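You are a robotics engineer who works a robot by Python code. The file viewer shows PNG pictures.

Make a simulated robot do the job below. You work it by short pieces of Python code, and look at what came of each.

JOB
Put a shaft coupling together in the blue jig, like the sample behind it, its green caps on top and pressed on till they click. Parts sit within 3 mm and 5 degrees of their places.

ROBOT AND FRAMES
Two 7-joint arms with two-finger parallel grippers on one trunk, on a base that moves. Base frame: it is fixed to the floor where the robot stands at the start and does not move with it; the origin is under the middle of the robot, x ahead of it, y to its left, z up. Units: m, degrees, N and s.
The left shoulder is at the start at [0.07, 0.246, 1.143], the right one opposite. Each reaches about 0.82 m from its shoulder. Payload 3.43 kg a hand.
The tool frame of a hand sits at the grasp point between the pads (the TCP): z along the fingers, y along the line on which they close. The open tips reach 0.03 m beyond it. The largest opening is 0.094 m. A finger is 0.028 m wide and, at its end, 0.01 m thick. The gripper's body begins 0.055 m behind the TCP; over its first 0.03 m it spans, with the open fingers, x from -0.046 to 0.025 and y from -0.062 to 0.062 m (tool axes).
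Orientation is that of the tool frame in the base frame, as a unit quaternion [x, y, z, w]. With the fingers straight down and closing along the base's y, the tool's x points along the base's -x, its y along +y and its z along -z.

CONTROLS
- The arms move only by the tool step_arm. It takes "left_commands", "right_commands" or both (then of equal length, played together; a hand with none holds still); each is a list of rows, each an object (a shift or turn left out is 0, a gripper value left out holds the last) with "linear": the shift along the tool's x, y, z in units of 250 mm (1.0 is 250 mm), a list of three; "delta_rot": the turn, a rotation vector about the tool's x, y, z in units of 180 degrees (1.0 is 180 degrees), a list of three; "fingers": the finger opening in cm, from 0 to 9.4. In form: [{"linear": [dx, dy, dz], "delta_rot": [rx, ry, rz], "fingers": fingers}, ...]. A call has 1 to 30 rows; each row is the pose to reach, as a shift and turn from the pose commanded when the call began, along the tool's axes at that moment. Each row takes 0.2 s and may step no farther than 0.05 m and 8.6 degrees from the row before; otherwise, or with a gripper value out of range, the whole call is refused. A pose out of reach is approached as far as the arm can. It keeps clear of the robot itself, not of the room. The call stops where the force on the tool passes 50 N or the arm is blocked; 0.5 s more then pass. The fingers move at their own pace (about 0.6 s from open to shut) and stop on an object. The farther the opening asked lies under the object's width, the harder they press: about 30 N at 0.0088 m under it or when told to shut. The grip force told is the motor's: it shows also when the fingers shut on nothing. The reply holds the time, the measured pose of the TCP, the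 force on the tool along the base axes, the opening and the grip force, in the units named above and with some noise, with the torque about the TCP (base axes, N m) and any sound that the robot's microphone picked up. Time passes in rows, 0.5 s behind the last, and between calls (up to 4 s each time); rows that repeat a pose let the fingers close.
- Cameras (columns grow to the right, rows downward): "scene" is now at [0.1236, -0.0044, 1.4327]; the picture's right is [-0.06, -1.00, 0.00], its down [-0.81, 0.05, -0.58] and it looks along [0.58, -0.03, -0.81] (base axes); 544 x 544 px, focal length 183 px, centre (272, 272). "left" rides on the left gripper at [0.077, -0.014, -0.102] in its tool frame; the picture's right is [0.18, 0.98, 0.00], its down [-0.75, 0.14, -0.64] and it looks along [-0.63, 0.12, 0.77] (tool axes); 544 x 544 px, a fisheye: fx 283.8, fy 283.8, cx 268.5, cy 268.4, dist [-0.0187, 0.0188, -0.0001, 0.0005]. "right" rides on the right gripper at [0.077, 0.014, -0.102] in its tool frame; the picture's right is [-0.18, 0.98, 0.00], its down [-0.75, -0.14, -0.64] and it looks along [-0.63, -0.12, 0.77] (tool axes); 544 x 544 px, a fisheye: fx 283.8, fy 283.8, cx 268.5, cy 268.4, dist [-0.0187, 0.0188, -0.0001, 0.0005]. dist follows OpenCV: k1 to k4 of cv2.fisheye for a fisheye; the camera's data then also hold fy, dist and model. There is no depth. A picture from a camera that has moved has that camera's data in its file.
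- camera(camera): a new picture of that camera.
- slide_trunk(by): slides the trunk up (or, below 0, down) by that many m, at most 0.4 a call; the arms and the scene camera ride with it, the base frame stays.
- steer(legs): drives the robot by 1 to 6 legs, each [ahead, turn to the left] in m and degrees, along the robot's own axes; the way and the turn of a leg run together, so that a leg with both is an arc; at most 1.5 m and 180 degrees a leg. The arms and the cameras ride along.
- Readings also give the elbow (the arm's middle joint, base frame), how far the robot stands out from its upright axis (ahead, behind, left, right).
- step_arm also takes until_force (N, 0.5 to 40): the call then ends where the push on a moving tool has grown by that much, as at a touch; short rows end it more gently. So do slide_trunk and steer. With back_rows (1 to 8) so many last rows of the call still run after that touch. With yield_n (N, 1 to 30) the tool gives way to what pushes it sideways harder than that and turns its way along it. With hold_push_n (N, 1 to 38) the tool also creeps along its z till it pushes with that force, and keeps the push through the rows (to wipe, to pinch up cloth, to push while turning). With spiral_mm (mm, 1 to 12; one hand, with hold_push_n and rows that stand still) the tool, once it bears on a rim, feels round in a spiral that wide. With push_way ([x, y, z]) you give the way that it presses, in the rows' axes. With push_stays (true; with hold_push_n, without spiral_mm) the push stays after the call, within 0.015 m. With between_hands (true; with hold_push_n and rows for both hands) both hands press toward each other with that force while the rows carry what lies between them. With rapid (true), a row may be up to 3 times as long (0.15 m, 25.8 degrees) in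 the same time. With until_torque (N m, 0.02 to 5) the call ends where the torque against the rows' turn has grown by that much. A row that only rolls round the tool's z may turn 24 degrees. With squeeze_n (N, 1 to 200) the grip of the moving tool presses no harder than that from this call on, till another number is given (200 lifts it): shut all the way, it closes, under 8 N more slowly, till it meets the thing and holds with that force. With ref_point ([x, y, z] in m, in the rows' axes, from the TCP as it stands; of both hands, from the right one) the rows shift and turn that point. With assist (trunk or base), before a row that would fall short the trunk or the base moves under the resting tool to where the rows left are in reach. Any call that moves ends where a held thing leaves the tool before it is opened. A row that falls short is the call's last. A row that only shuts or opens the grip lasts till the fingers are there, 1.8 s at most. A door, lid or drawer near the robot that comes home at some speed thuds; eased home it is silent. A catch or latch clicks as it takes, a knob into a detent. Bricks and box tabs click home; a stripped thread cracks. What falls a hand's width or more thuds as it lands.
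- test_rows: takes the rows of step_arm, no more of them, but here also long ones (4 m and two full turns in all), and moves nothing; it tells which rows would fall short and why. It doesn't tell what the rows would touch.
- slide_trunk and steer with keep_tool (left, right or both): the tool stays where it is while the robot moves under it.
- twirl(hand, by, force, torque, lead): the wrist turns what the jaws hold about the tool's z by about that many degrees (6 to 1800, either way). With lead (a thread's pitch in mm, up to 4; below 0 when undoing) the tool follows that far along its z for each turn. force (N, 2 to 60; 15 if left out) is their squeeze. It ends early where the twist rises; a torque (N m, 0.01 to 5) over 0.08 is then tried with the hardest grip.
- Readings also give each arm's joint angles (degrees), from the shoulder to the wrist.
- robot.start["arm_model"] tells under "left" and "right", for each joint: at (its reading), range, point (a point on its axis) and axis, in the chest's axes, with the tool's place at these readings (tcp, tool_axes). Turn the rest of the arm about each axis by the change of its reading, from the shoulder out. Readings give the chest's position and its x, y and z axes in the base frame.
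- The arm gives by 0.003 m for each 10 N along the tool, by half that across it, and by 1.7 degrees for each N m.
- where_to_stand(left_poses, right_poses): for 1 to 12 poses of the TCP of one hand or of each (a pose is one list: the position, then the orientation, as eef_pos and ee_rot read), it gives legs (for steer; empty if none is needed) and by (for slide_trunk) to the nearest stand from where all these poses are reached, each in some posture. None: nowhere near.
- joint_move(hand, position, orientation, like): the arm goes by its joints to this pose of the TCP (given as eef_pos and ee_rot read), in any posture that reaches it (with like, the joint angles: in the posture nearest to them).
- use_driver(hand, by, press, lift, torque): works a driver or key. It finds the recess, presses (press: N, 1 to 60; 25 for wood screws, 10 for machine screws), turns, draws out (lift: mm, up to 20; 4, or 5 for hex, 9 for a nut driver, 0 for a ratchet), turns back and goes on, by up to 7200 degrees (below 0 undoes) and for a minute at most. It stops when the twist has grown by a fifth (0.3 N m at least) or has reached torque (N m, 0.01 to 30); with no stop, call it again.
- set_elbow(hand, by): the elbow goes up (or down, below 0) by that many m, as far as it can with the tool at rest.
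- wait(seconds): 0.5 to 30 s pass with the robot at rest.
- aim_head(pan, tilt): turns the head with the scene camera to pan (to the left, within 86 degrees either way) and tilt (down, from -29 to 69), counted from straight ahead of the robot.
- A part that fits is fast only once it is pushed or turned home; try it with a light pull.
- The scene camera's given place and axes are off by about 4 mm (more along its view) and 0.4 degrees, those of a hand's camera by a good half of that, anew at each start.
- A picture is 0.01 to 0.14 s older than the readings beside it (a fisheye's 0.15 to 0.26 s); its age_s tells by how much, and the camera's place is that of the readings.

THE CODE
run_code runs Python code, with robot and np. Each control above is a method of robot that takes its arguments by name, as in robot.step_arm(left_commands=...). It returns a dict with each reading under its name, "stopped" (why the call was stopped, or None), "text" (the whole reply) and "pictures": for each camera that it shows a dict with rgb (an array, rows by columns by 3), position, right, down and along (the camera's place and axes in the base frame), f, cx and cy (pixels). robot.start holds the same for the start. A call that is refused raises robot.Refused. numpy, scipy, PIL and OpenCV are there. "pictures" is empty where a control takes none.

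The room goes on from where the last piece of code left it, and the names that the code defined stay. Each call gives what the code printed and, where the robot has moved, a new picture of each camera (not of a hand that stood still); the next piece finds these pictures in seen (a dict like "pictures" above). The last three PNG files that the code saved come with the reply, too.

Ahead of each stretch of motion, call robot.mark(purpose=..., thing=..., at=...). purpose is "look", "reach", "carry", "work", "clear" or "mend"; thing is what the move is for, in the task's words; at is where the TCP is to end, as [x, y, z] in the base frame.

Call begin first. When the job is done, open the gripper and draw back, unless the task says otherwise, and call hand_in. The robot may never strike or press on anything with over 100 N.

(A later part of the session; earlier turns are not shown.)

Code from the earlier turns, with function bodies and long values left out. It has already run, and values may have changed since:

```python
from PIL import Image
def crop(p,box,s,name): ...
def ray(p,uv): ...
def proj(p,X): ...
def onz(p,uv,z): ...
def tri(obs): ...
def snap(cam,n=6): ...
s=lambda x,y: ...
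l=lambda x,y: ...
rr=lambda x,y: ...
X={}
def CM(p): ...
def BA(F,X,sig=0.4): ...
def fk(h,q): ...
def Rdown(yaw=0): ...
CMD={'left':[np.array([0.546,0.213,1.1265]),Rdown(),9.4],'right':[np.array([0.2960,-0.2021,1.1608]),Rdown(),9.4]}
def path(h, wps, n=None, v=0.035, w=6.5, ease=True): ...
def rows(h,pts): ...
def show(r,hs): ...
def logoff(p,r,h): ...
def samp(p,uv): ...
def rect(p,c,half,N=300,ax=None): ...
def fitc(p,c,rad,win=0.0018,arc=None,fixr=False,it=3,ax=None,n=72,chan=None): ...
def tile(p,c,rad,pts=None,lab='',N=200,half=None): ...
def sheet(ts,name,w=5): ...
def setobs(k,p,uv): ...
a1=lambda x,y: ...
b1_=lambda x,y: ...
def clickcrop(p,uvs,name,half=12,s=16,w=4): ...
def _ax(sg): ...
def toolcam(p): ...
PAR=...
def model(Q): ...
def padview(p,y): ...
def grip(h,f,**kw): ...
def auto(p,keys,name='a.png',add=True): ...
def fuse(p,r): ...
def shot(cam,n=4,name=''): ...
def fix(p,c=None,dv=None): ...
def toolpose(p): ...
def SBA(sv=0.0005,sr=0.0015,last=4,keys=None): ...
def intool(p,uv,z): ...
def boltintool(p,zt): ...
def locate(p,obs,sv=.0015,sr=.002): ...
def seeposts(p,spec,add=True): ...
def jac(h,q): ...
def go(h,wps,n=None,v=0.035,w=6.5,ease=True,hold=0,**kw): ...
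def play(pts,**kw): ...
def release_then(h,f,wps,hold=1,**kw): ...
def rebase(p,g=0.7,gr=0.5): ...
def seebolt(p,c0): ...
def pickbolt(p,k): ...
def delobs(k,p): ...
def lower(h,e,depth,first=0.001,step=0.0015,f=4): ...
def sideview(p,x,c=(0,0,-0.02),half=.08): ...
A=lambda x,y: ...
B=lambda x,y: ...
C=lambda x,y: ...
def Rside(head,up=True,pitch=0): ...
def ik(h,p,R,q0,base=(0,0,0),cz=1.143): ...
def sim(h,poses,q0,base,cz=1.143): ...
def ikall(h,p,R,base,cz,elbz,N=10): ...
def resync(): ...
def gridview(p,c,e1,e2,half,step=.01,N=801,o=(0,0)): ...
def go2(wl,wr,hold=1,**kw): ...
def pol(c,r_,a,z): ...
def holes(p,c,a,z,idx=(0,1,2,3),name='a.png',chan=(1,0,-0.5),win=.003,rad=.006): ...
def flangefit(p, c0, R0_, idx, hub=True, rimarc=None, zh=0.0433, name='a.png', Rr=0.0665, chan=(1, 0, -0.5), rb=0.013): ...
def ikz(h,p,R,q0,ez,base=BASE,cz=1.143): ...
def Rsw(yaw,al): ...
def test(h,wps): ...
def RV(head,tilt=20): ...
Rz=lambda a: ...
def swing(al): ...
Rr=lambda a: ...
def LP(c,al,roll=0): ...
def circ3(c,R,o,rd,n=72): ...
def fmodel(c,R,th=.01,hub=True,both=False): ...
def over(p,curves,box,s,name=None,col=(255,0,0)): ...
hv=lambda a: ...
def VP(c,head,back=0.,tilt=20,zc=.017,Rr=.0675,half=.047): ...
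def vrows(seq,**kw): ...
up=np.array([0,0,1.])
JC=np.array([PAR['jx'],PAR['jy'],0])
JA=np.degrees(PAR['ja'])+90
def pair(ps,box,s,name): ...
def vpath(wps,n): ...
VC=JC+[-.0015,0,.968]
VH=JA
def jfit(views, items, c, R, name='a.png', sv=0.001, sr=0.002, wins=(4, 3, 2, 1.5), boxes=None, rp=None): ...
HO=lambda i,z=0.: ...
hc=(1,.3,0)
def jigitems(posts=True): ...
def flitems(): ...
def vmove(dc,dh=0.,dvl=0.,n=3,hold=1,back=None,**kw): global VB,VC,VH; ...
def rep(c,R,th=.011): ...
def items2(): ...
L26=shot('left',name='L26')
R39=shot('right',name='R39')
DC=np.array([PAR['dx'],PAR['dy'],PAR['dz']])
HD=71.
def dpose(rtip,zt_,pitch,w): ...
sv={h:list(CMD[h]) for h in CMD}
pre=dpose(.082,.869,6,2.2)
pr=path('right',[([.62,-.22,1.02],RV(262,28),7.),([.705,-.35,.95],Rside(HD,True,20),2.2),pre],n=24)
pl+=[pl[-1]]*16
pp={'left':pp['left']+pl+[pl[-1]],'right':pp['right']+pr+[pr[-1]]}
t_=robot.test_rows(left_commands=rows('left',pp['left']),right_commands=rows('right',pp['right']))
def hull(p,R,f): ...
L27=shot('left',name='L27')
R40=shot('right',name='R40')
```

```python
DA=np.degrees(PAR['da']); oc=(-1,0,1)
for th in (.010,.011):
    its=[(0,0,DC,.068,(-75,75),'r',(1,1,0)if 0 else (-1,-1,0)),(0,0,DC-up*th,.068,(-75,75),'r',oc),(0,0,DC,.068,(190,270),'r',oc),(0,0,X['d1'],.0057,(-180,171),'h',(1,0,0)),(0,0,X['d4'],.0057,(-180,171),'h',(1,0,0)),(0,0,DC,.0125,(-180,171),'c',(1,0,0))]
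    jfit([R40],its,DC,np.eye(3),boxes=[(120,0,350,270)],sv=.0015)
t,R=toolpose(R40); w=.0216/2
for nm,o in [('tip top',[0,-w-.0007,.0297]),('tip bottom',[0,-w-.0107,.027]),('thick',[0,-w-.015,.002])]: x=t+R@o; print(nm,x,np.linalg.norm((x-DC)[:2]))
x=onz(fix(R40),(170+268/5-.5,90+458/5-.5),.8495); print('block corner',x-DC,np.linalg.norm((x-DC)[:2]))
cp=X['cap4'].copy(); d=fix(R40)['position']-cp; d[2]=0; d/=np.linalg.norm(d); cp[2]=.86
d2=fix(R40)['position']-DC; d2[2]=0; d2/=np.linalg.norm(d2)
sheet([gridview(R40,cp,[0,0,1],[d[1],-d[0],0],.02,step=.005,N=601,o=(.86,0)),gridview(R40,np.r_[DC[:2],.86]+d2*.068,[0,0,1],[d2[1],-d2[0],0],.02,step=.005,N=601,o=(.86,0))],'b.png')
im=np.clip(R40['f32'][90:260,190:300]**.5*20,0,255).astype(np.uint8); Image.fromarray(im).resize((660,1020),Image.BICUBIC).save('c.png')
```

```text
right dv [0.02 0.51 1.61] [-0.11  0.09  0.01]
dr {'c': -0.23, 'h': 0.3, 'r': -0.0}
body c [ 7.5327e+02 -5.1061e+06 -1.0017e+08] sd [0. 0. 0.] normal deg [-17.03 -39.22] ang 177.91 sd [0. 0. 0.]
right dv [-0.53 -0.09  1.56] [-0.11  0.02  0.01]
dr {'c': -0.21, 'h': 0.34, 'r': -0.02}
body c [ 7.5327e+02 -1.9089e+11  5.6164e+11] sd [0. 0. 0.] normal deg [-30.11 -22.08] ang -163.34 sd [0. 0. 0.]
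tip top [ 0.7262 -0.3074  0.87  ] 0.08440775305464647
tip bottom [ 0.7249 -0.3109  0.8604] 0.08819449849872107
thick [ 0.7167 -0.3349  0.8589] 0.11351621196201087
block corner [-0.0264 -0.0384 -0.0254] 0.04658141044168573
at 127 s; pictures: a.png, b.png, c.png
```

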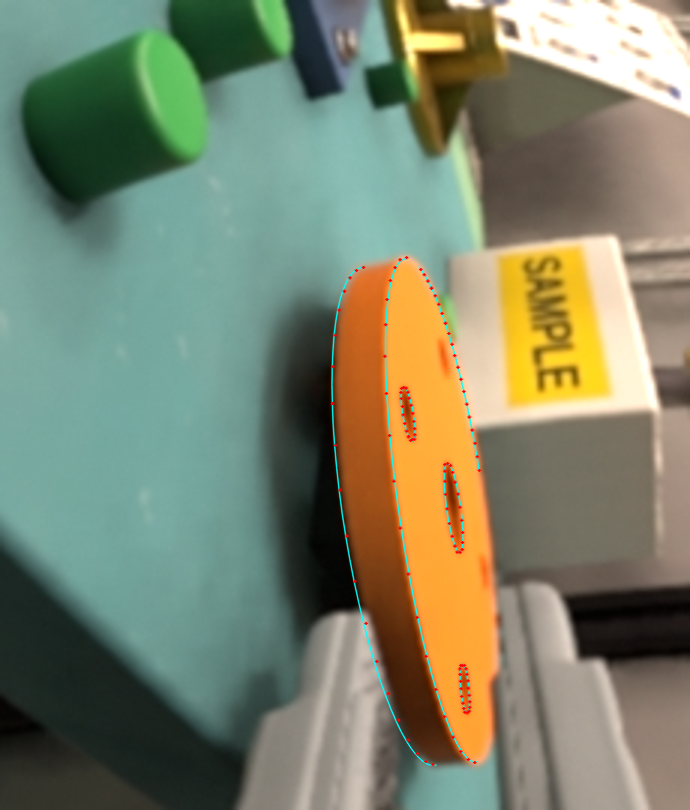

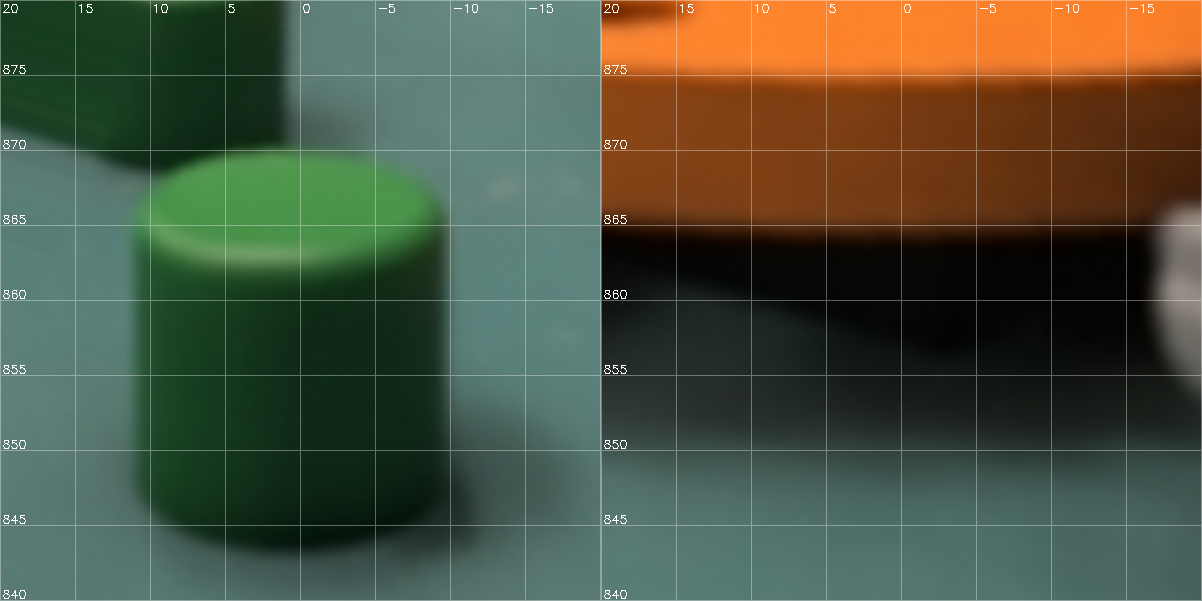

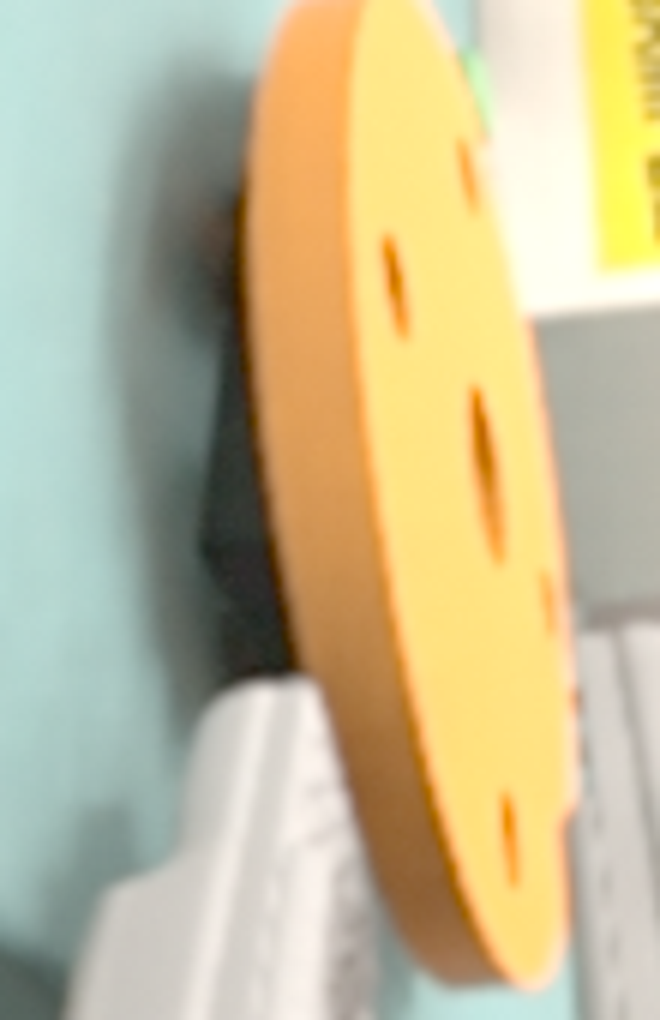

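```python
p,R,f=CMD['right']
pts=[(p+hv(HD)*a+up*z,R,f) for a,z in [(.002,-.003),(.006,-.0065),(.010,-.0078),(.015,-.0078),(.022,-.0078),(.028,-.0078),(.0314,-.0078),(.0314,-.0078)]]
r=play({'right':pts},until_force=5)
L28=shot('left',name='L28'); R41=shot('right',name='R41')
its=[(0,0,DC,.068,(-75,10),'r',(-1,-1,0)),(0,0,DC-up*.0103,.068,(-75,10),'r',oc),(0,0,DC,.068,(220,270),'r',oc),(0,0,X['d1'],.0059,(-180,171),'h',(1,0,0)),(0,0,DC,.0123,(-180,171),'c',(1,0,0))]
jfit([R41],its,DC,np.eye(3),boxes=[(120,0,350,300)],sv=.0015)
t,R=toolpose(R41)
for nm,o in [('tip top',[0,-w-.0007,.0297]),('thick',[0,-w-.015,.002])]: x=t+R@o; print(nm,x,np.linalg.norm((x-DC)[:2]))
pair([L27,L28],(240,235,380,335),5,'b.png')
```

```text
t 128.9 stopped: None {}
right pos [0.7273, -0.3019, 0.8761] err mm [-0.3  0.1  0.2] rot err [-0.27  0.35 -0.08] F [0.5, -1.4, 0.9] M [-0.04, 0.01, 0.0] w 0.0212 0.0 q [81.9, 56.6, 52.0, 57.2, 55.2, -86.1, -13.9] elb [0.402, -0.4431, 1.1005]
["right joints allow a turn about the tool's z of: [190.0, -160.0]"]
fuse left [ 2.1  0.4 -1.2] [-0.08 -0.06  0.05]
fuse right [-0.7  1.6  0.4] [-0.04  0.09 -0.03]
right dv [ 0.19 -1.87 -0.94] [-0.01 -0.01 -0.  ]
dr {'c': -0.04, 'h': 0.1, 'r': -0.1}
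body c [ 7.5327e+02 -1.7151e+09  2.0894e+09] sd [0. 0. 0.] normal deg [42.13 33.44] ang 152.89 sd [0. 0. 0.]
tip top [ 0.737  -0.2779  0.8603] 0.053010899852597944
thick [ 0.7275 -0.3054  0.8491] 0.08211666431124019
at 129 s; pictures: scene, right, a.png, b.png
```

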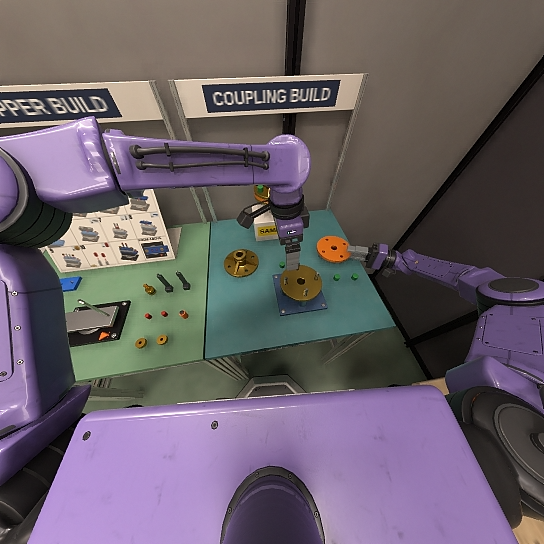

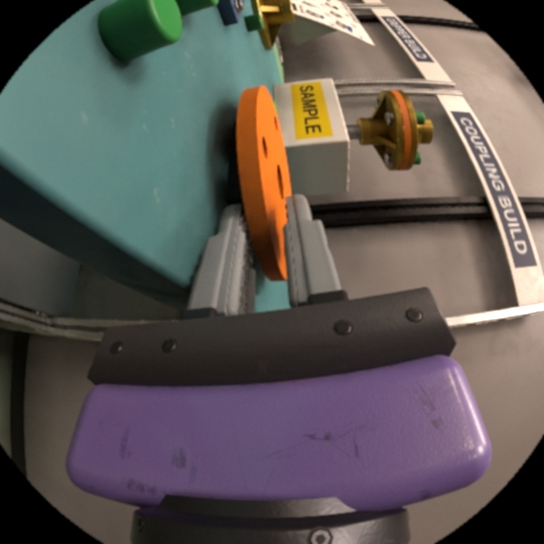

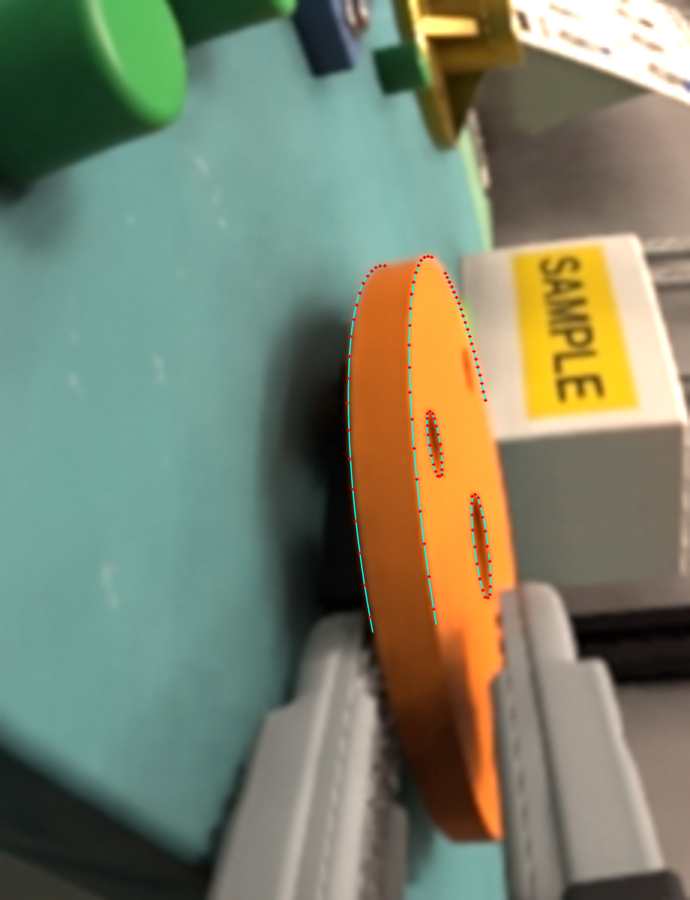

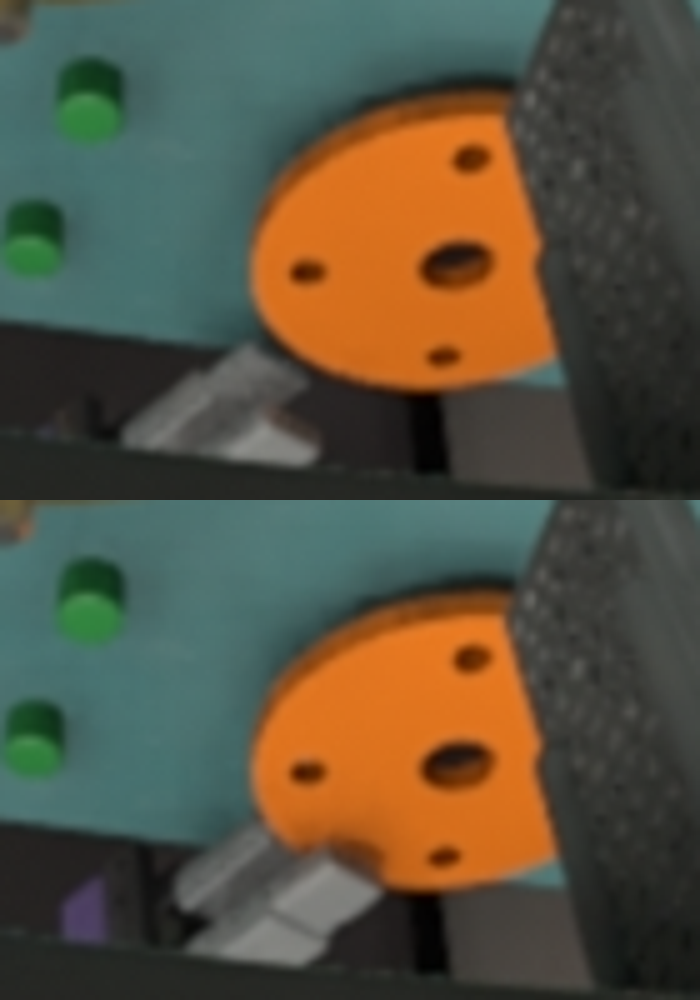

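```python
p,R,f=CMD['right']
r=play({'right':[(p,R,0.)]}); assert .008<r['right_gripper_width']<.014
off=DC-t; off[2]=0; off=np.array([off@hv(HD+90),0,off@hv(HD)]); print(off)
HP=HD+(JA-90)-(DA-180); RP=Rside(HP,True); TP=JC+up*.967-RP@off; print(HP,TP)
pr=path('right',[(p+up*.014,Rside(HD,True,1),None),(p+[-.015,.01,.07],Rside(HD,True),None),([.61,-.225,.995],Rside(63,True),None),(TP+[.012,-.01,.018],RP,None),(TP,RP,None)],v=.028,w=4)
pr=pr+[pr[-1]]*2
t_=robot.test_rows(right_commands=rows('right',pr)); print(len(pr),t_['text']); assert 'every row' in t_['text']
robot.mark(purpose='carry',thing='orange disc',at=[float(TP[0]),float(TP[1]),0.937])
r=play({'right':pr})
L29=shot('left',name='L29'); R42=shot('right',name='R42')
crop(R42,(130,50,380,330),4,'b.png'); crop(L29,(130,90,400,330),4,'c.png')
```

```text
t 129.6 stopped: None {}
right pos [0.728, -0.3014, 0.8773] err mm [0.4 0.6 1.4] rot err [ 0.85 -0.32  0.1 ] F [0.1, 0.0, 2.9] M [0.39, -0.24, -0.01] w 0.0099 30.5 q [81.1, 56.4, 52.7, 56.7, 56.4, -87.2, -14.0] elb [0.4008, -0.4449, 1.0943]
["right joints allow a turn about the tool's z of: [190.0, -160.0]"]
[0.0011 0.     0.0812]
56.07069834838026 [ 0.5175 -0.1425  0.967 ]
20 every row is in reach
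t 134.4 stopped: None {}
right pos [0.521, -0.1428, 0.9671] err mm [ 3.5 -0.3  0.1] rot err [-0.   -0.   -0.28] F [-0.3, 0.5, -1.4] M [-0.06, 0.07, -0.03] w 0.0095 29.9 q [113.9, 102.6, 27.8, 138.9, 46.2, -24.1, -69.3] elb [0.1988, -0.5226, 1.0977]
["right joints allow a turn about the tool's z of: [250.0, -200.0]"]
fuse left [ 1.8 -0.6 -1.3] [0.18 0.   0.06]
fuse right [ 2.6  1.  -0.1] [ 0.04  0.02 -0.09]
at 134 s; pictures: scene, right, b.png, c.png
```

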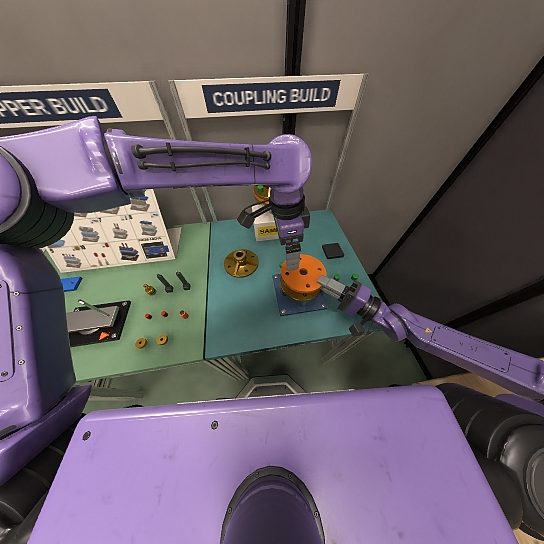

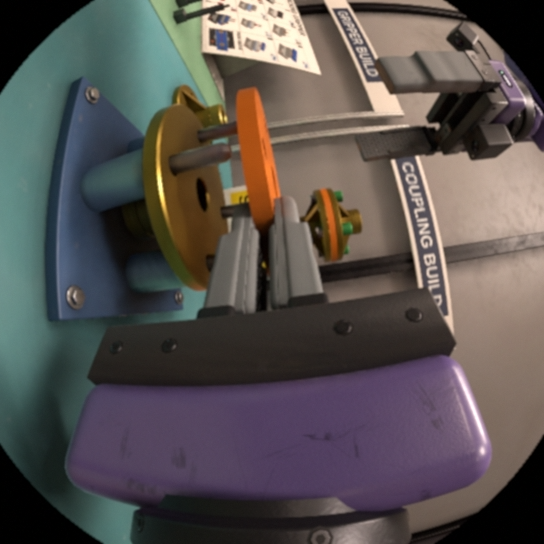

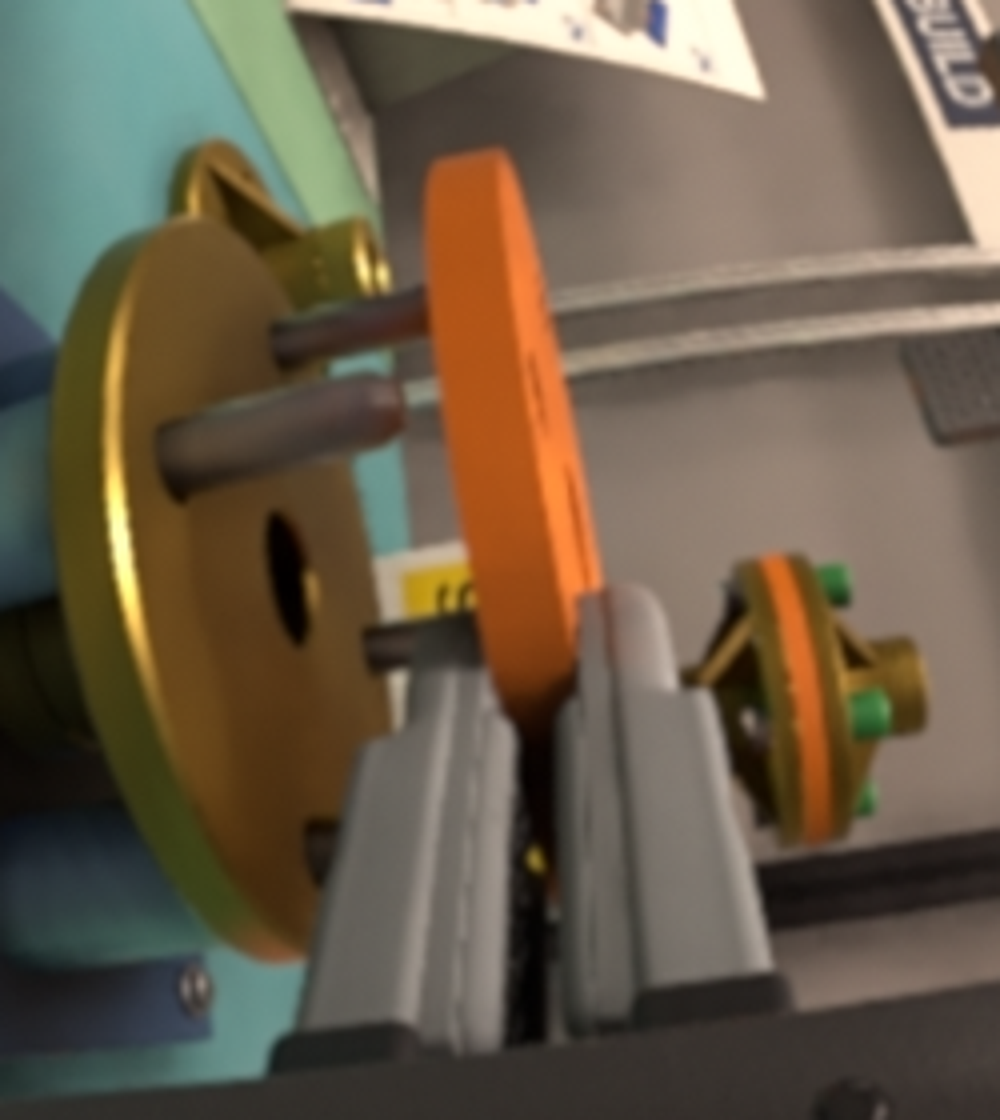

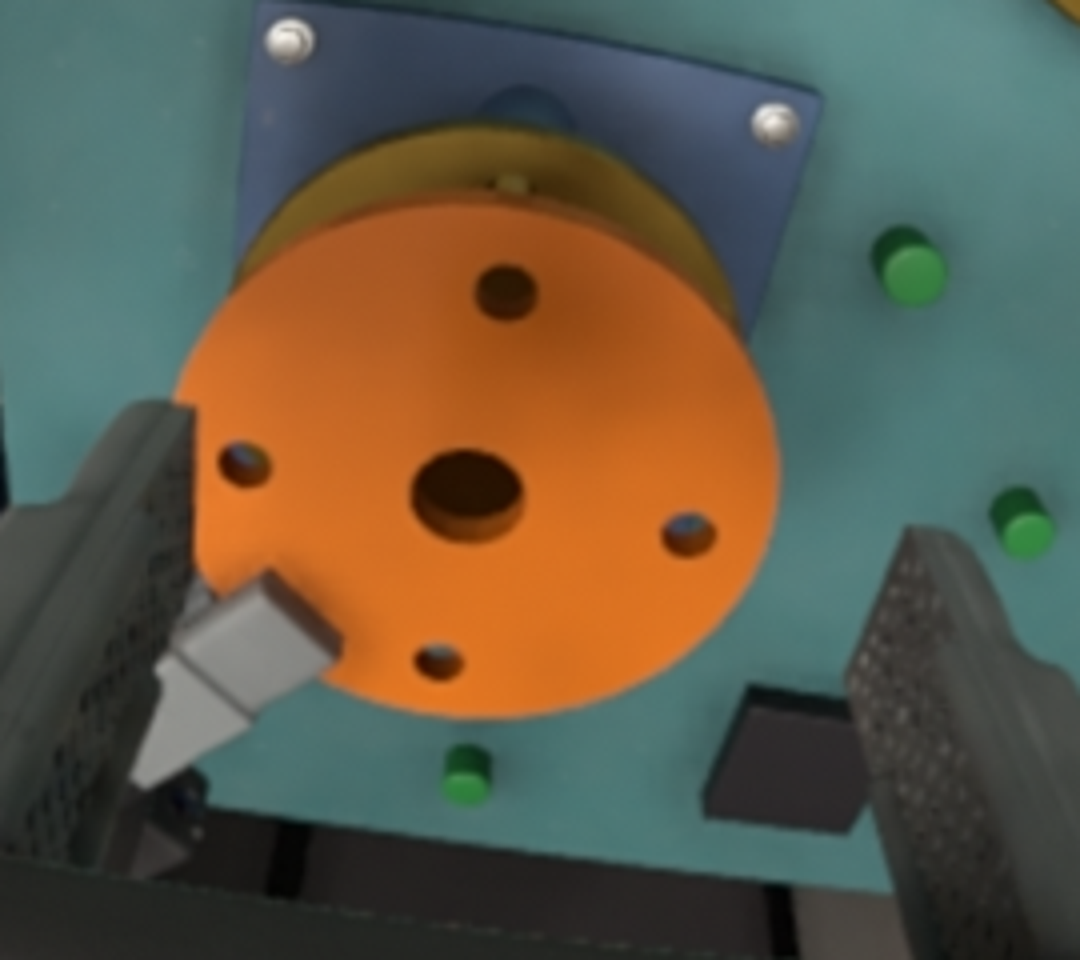

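```python
scL=lambda i:[(i,0,X[k],.0063,(-150,150),'sc',(-1,0,0)) for k in ('sc1','sc3')]+[(i,0,X[k],.006,(-180,171),'h',hc) for k in ('hF1','hF4')]
scR=lambda i:[(i,0,X[k],.0063,(-100,100),'sc',(-1,0,0)) for k in ('sc1','sc2')]
gc=(-1,-.3,1.3)
its=scL(0)+scR(1)+[(0,1,[0,0,-.0012],.0677,(100,165),'rim',gc),(0,1,[0,0,-.0012],.0677,(195,260),'rim',gc),(0,1,[0,0,-.0095],.0677,(-70,70),'rim',gc),(1,1,[0,0,-.0095],.0677,(-55,55),'rim',gc),(0,1,[0,0,-.001],.0128,(-90,90),'b',hc),(1,1,[0,0,-.0003],.0128,(-90,90),'b',hc)]
bx=[(130,20,450,330),(40,50,360,360)]
cL,RLf=jfit([L28,R42],its,JC+up*.92,Rz(JA),boxes=bx,name='b.png'); rep(cL,RLf)
PN=['pLeft','pNear','pRight','pFar']; ts=[]
for k in PN: ts.append(tile(L28,np.r_[X[k][:2],.9543],.0036,None,k,N=250,half=.009))
d=fix(R42)['position']-X['pNear']; d[2]=0; d/=np.linalg.norm(d)
ts.append(gridview(R42,np.r_[X['pNear'][:2],.95],[0,0,1],[d[1],-d[0],0],.015,step=.005,N=250,o=(.95,0)))
sheet(ts,'c.png')
def dits():
    return scL(0)+scR(1)+[(0,0,cL-up*.0095,.0677,(-60,60),'rim',gc),(1,0,cL-up*.0095,.0677,(-55,55),'rim',gc)]+[(0,1,HO(i),.0059,(-180,171),'hd',(1,0,0)) for i in range(4)]+[(0,1,[0,0,0],.0123,(-180,171),'c',(1,0,0)),(0,1,[0,0,0],.068,(170,260),'r',oc),(1,1,[0,0,-.0102],.068,(-65,10),'r',oc),(1,1,[0,0,0],.068,(215,280),'r',oc)]
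cD,RD=jfit([L29,R42],dits(),JC+[.002,0,.971],Rz(JA),boxes=bx,wins=(5,4,3,2,1.5)); rep(cD,RD,.0102)
```

```text
left dv [ 0.55  0.71 -0.87] [-0.06 -0.12  0.01]
right dv [ 0.3  -0.13 -0.33] [-0.04  0.16  0.1 ]
dr {'b': 0.4, 'h': 0.1, 'rim': -0.1, 'sc': 0.1}
body c [561.42 -75.81 920.29] sd [0.14 0.13 0.17] normal deg [-0.58 -0.48] ang 89.37 sd [0.16 0.15 3.24]
[[9.3, -0.3, 1.9], [-1.3, 8.5, 0.9], [-10.1, -2.1, 1.0], [0.5, -10.9, 1.9]]
left dv [ 1.22  1.27 -1.35] [-0.14 -0.08 -0.03]
right dv [-0.42  0.12  0.34] [-0.18  0.03  0.01]
dr {'c': 0.22, 'h': 0.05, 'hd': 0.16, 'r': -0.11, 'rim': -0.29, 'sc': -0.02}
body c [563.24 -76.11 971.9 ] sd [0.15 0.16 0.15] normal deg [-0.08  0.32] ang 100.29 sd [0.09 0.11 0.08]
[[1.5, -1.5, 53.5], [1.2, -1.4, 53.8], [1.1, -1.7, 54.1], [1.4, -1.9, 53.8]]
at 134 s; pictures: b.png, c.png, a.png
```

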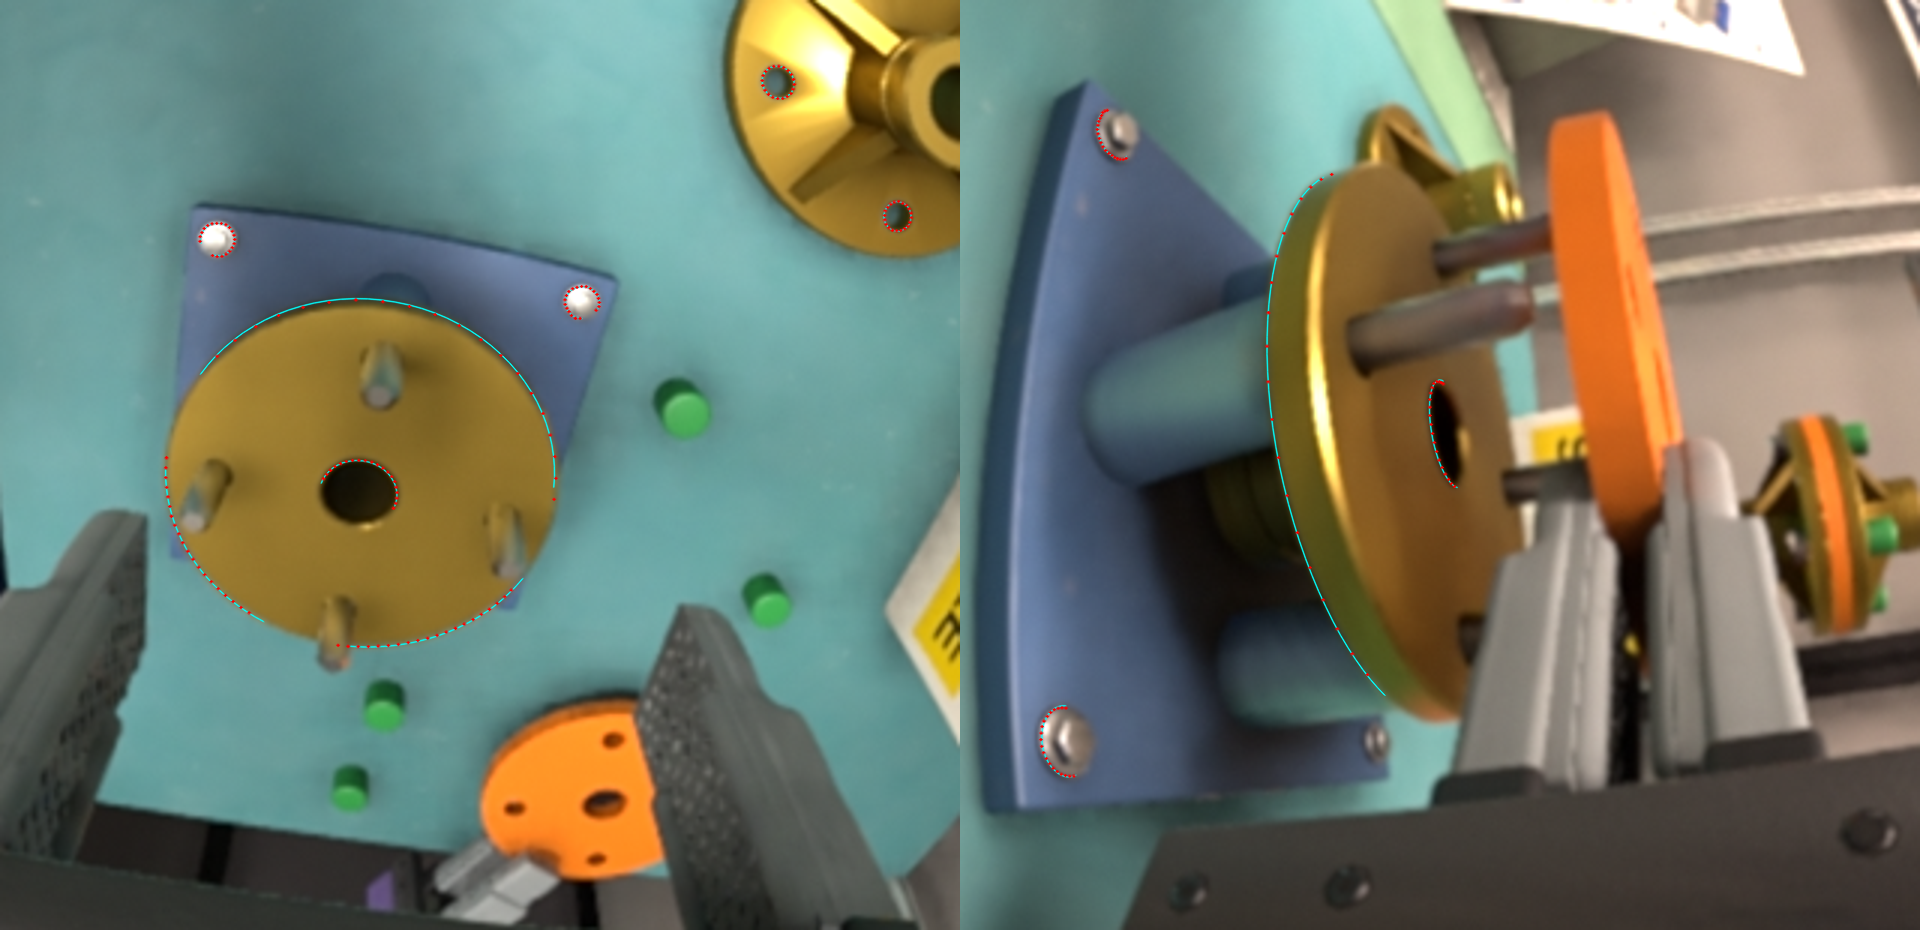

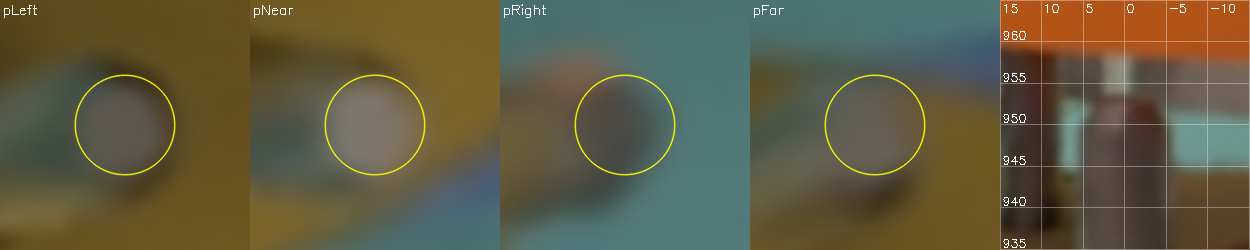

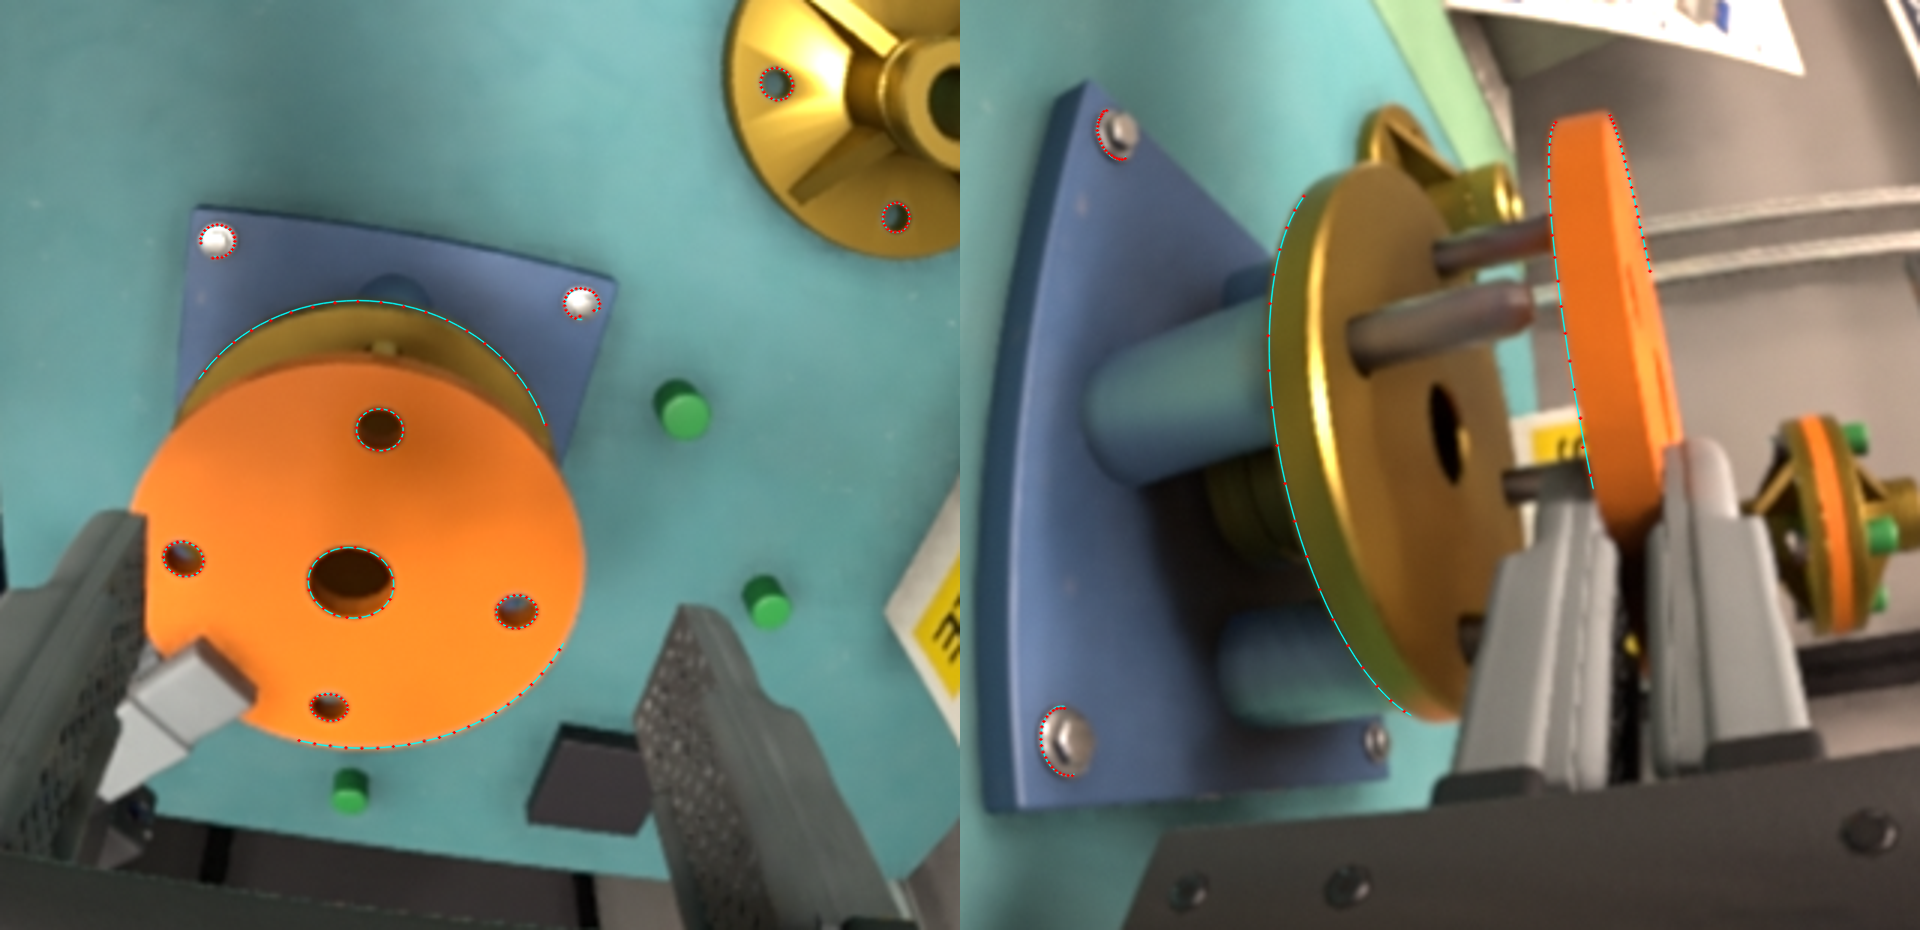

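```python
def rmove(dc,dyaw=0.,n=3,hold=1,h='right',piv=None,**kw):
    p,R,f=CMD[h]; piv=JC if piv is None else piv; pts=[]
    for u in list(np.arange(1,n+1)/n)+[1]*hold: pts.append((piv+Rz(dyaw*u)@(p-piv)+np.array(dc)*u,Rz(dyaw*u)@R,f))
    return play({h:pts},**kw)
r=rmove([-.0016,.0011,-.0055],.25)
L30=shot('left',name='L30'); R43=shot('right',name='R43')
cD,RD=jfit([L30,R43],dits(),JC+[0,0,.9665],Rz(JA),boxes=bx,wins=(5,4,3,2,1.5)); rep(cD,RD,.0102)
```

```text
t 135.3 stopped: None {}
right pos [0.5166, -0.1415, 0.9621] err mm [0.4 0.1 0.6] rot err [-0.26 -0.01 -0.12] F [-0.9, -0.4, -1.9] M [-0.08, 0.05, 0.0] w 0.0095 29.8 q [114.1, 102.1, 26.7, 138.5, 46.4, -24.8, -69.7] elb [0.1984, -0.5229, 1.0989]
["right joints allow a turn about the tool's z of: [250.0, -190.0]"]
fuse left [ 1.7 -0.6 -1.3] [ 0.17 -0.01  0.06]
fuse right [-1.4  0.9 -0.4] [-0.1  -0.23 -0.11]
left dv [ 1.06  1.2  -1.27] [-0.12 -0.07 -0.02]
right dv [-0.33  0.34  0.84] [-0.1   0.04 -0.01]
dr {'c': 0.2, 'h': 0.06, 'hd': 0.11, 'r': -0.08, 'rim': -0.31, 'sc': -0.06}
body c [560.37 -74.3  967.39] sd [0.14 0.15 0.14] normal deg [0.04 0.44] ang 100.61 sd [0.09 0.11 0.08]
[[-1.7, 0.2, 48.9], [-1.6, 0.1, 49.4], [-1.5, 0.1, 49.7], [-1.6, 0.2, 49.2]]
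at 135 s; pictures: scene, right, a.png
```

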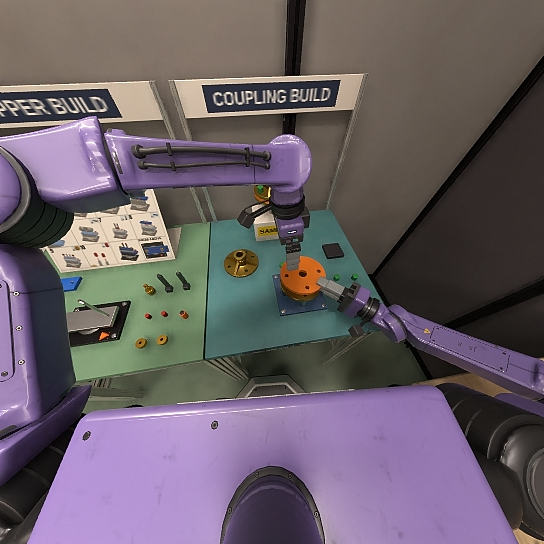

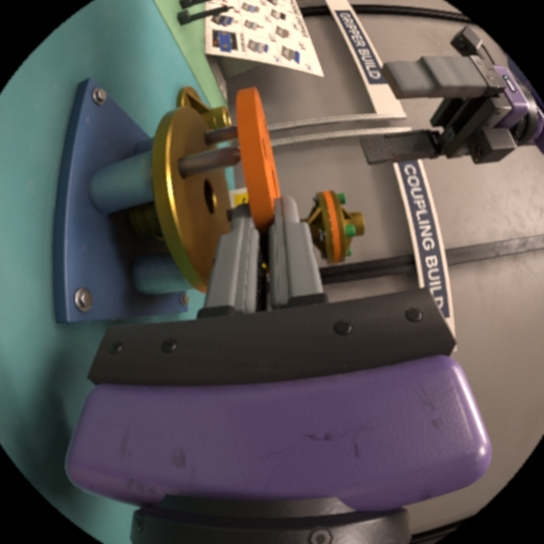

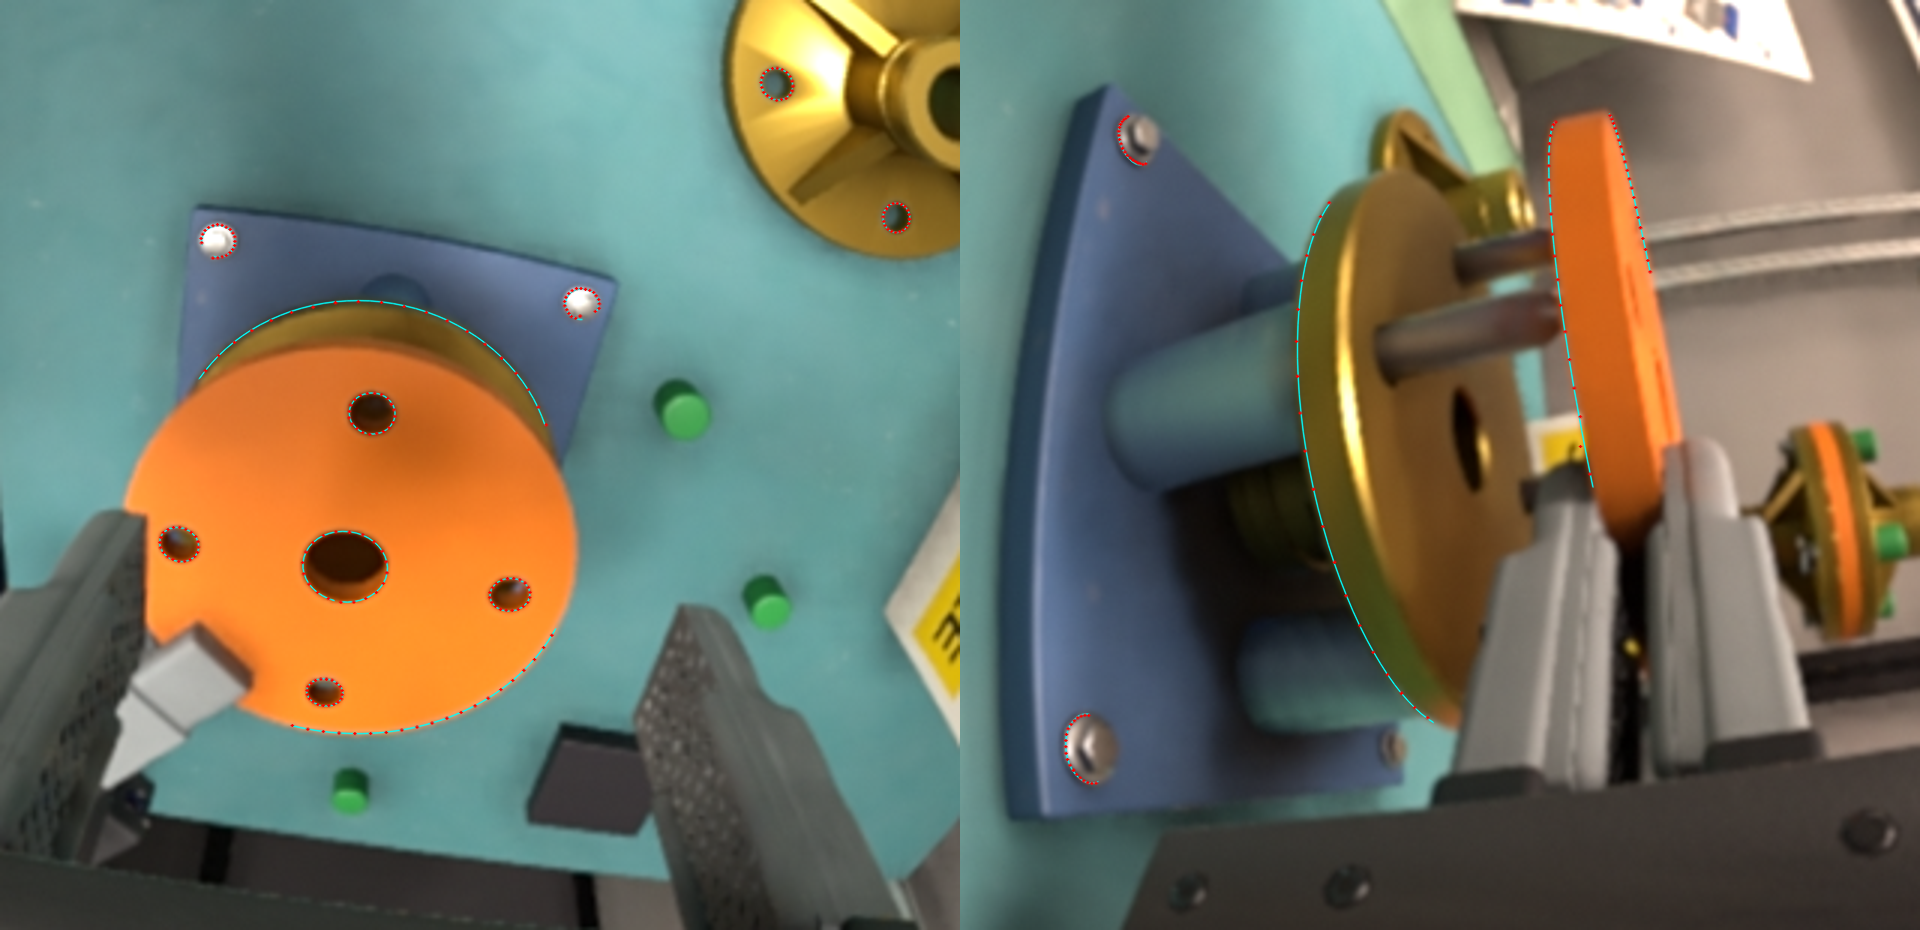

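```python
p,R,f=CMD['right']; p=p+[.001,-.0005,0]
r=play({'right':[(p-up*z,R,f) for z in (.001,.002,.0035,.005,.007,.009,.012,.015,.017)]},until_force=4)
L31=shot('left',name='L31'); R44=shot('right',name='R44')
cD,RD=jfit([L31,R44],dits(),JC+[0,0,toolpose(R44)[0][2]+.005],Rz(JA),boxes=bx,wins=(5,4,3,2,1.5)); rep(cD,RD,.0102)
```

```text
t 137.3 stopped: stopped in row 7 (right hand): the force on the tool changed by as much as was asked; the commanded pose now lies on the row's line, as far along as the tool got {}
right pos [0.5175, -0.1418, 0.9548] err mm [0.3 0.3 0. ] rot err [-0.21  0.15 -0.12] F [1.4, 0.3, -2.2] M [-0.11, 0.09, -0.01] w 0.0095 30.3 q [114.6, 100.6, 24.8, 137.4, 49.7, -26.4, -72.5] elb [0.2041, -0.5245, 1.1025]
["right joints allow a turn about the tool's z of: [250.0, -190.0]", "stopped in row 7 (right hand): the force on the tool changed by as much as was asked; the commanded pose now lies on the row's line, as far along as the tool got"]
fuse left [ 1.7 -0.6 -1.3] [ 0.19 -0.01  0.06]
fuse right [-1.  -0.3  0.6] [-0.03 -0.09 -0.06]
left dv [ 1.23  0.9  -1.5 ] [-0.1  -0.07 -0.03]
right dv [-0.55 -0.68 -0.14] [-0.24  0.05 -0.02]
dr {'c': 0.16, 'h': 0.05, 'hd': 0.11, 'r': 0.02, 'rim': -0.27, 'sc': 0.04}
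body c [561.05 -74.91 958.17] sd [0.14 0.15 0.14] normal deg [0.2 0.6] ang 100.59 sd [0.09 0.12 0.08]
[[-1.0, -0.4, 39.6], [-1.0, -0.5, 40.4], [-0.9, -0.5, 40.6], [-0.9, -0.4, 39.8]]
at 137 s; pictures: scene, right, a.png
```

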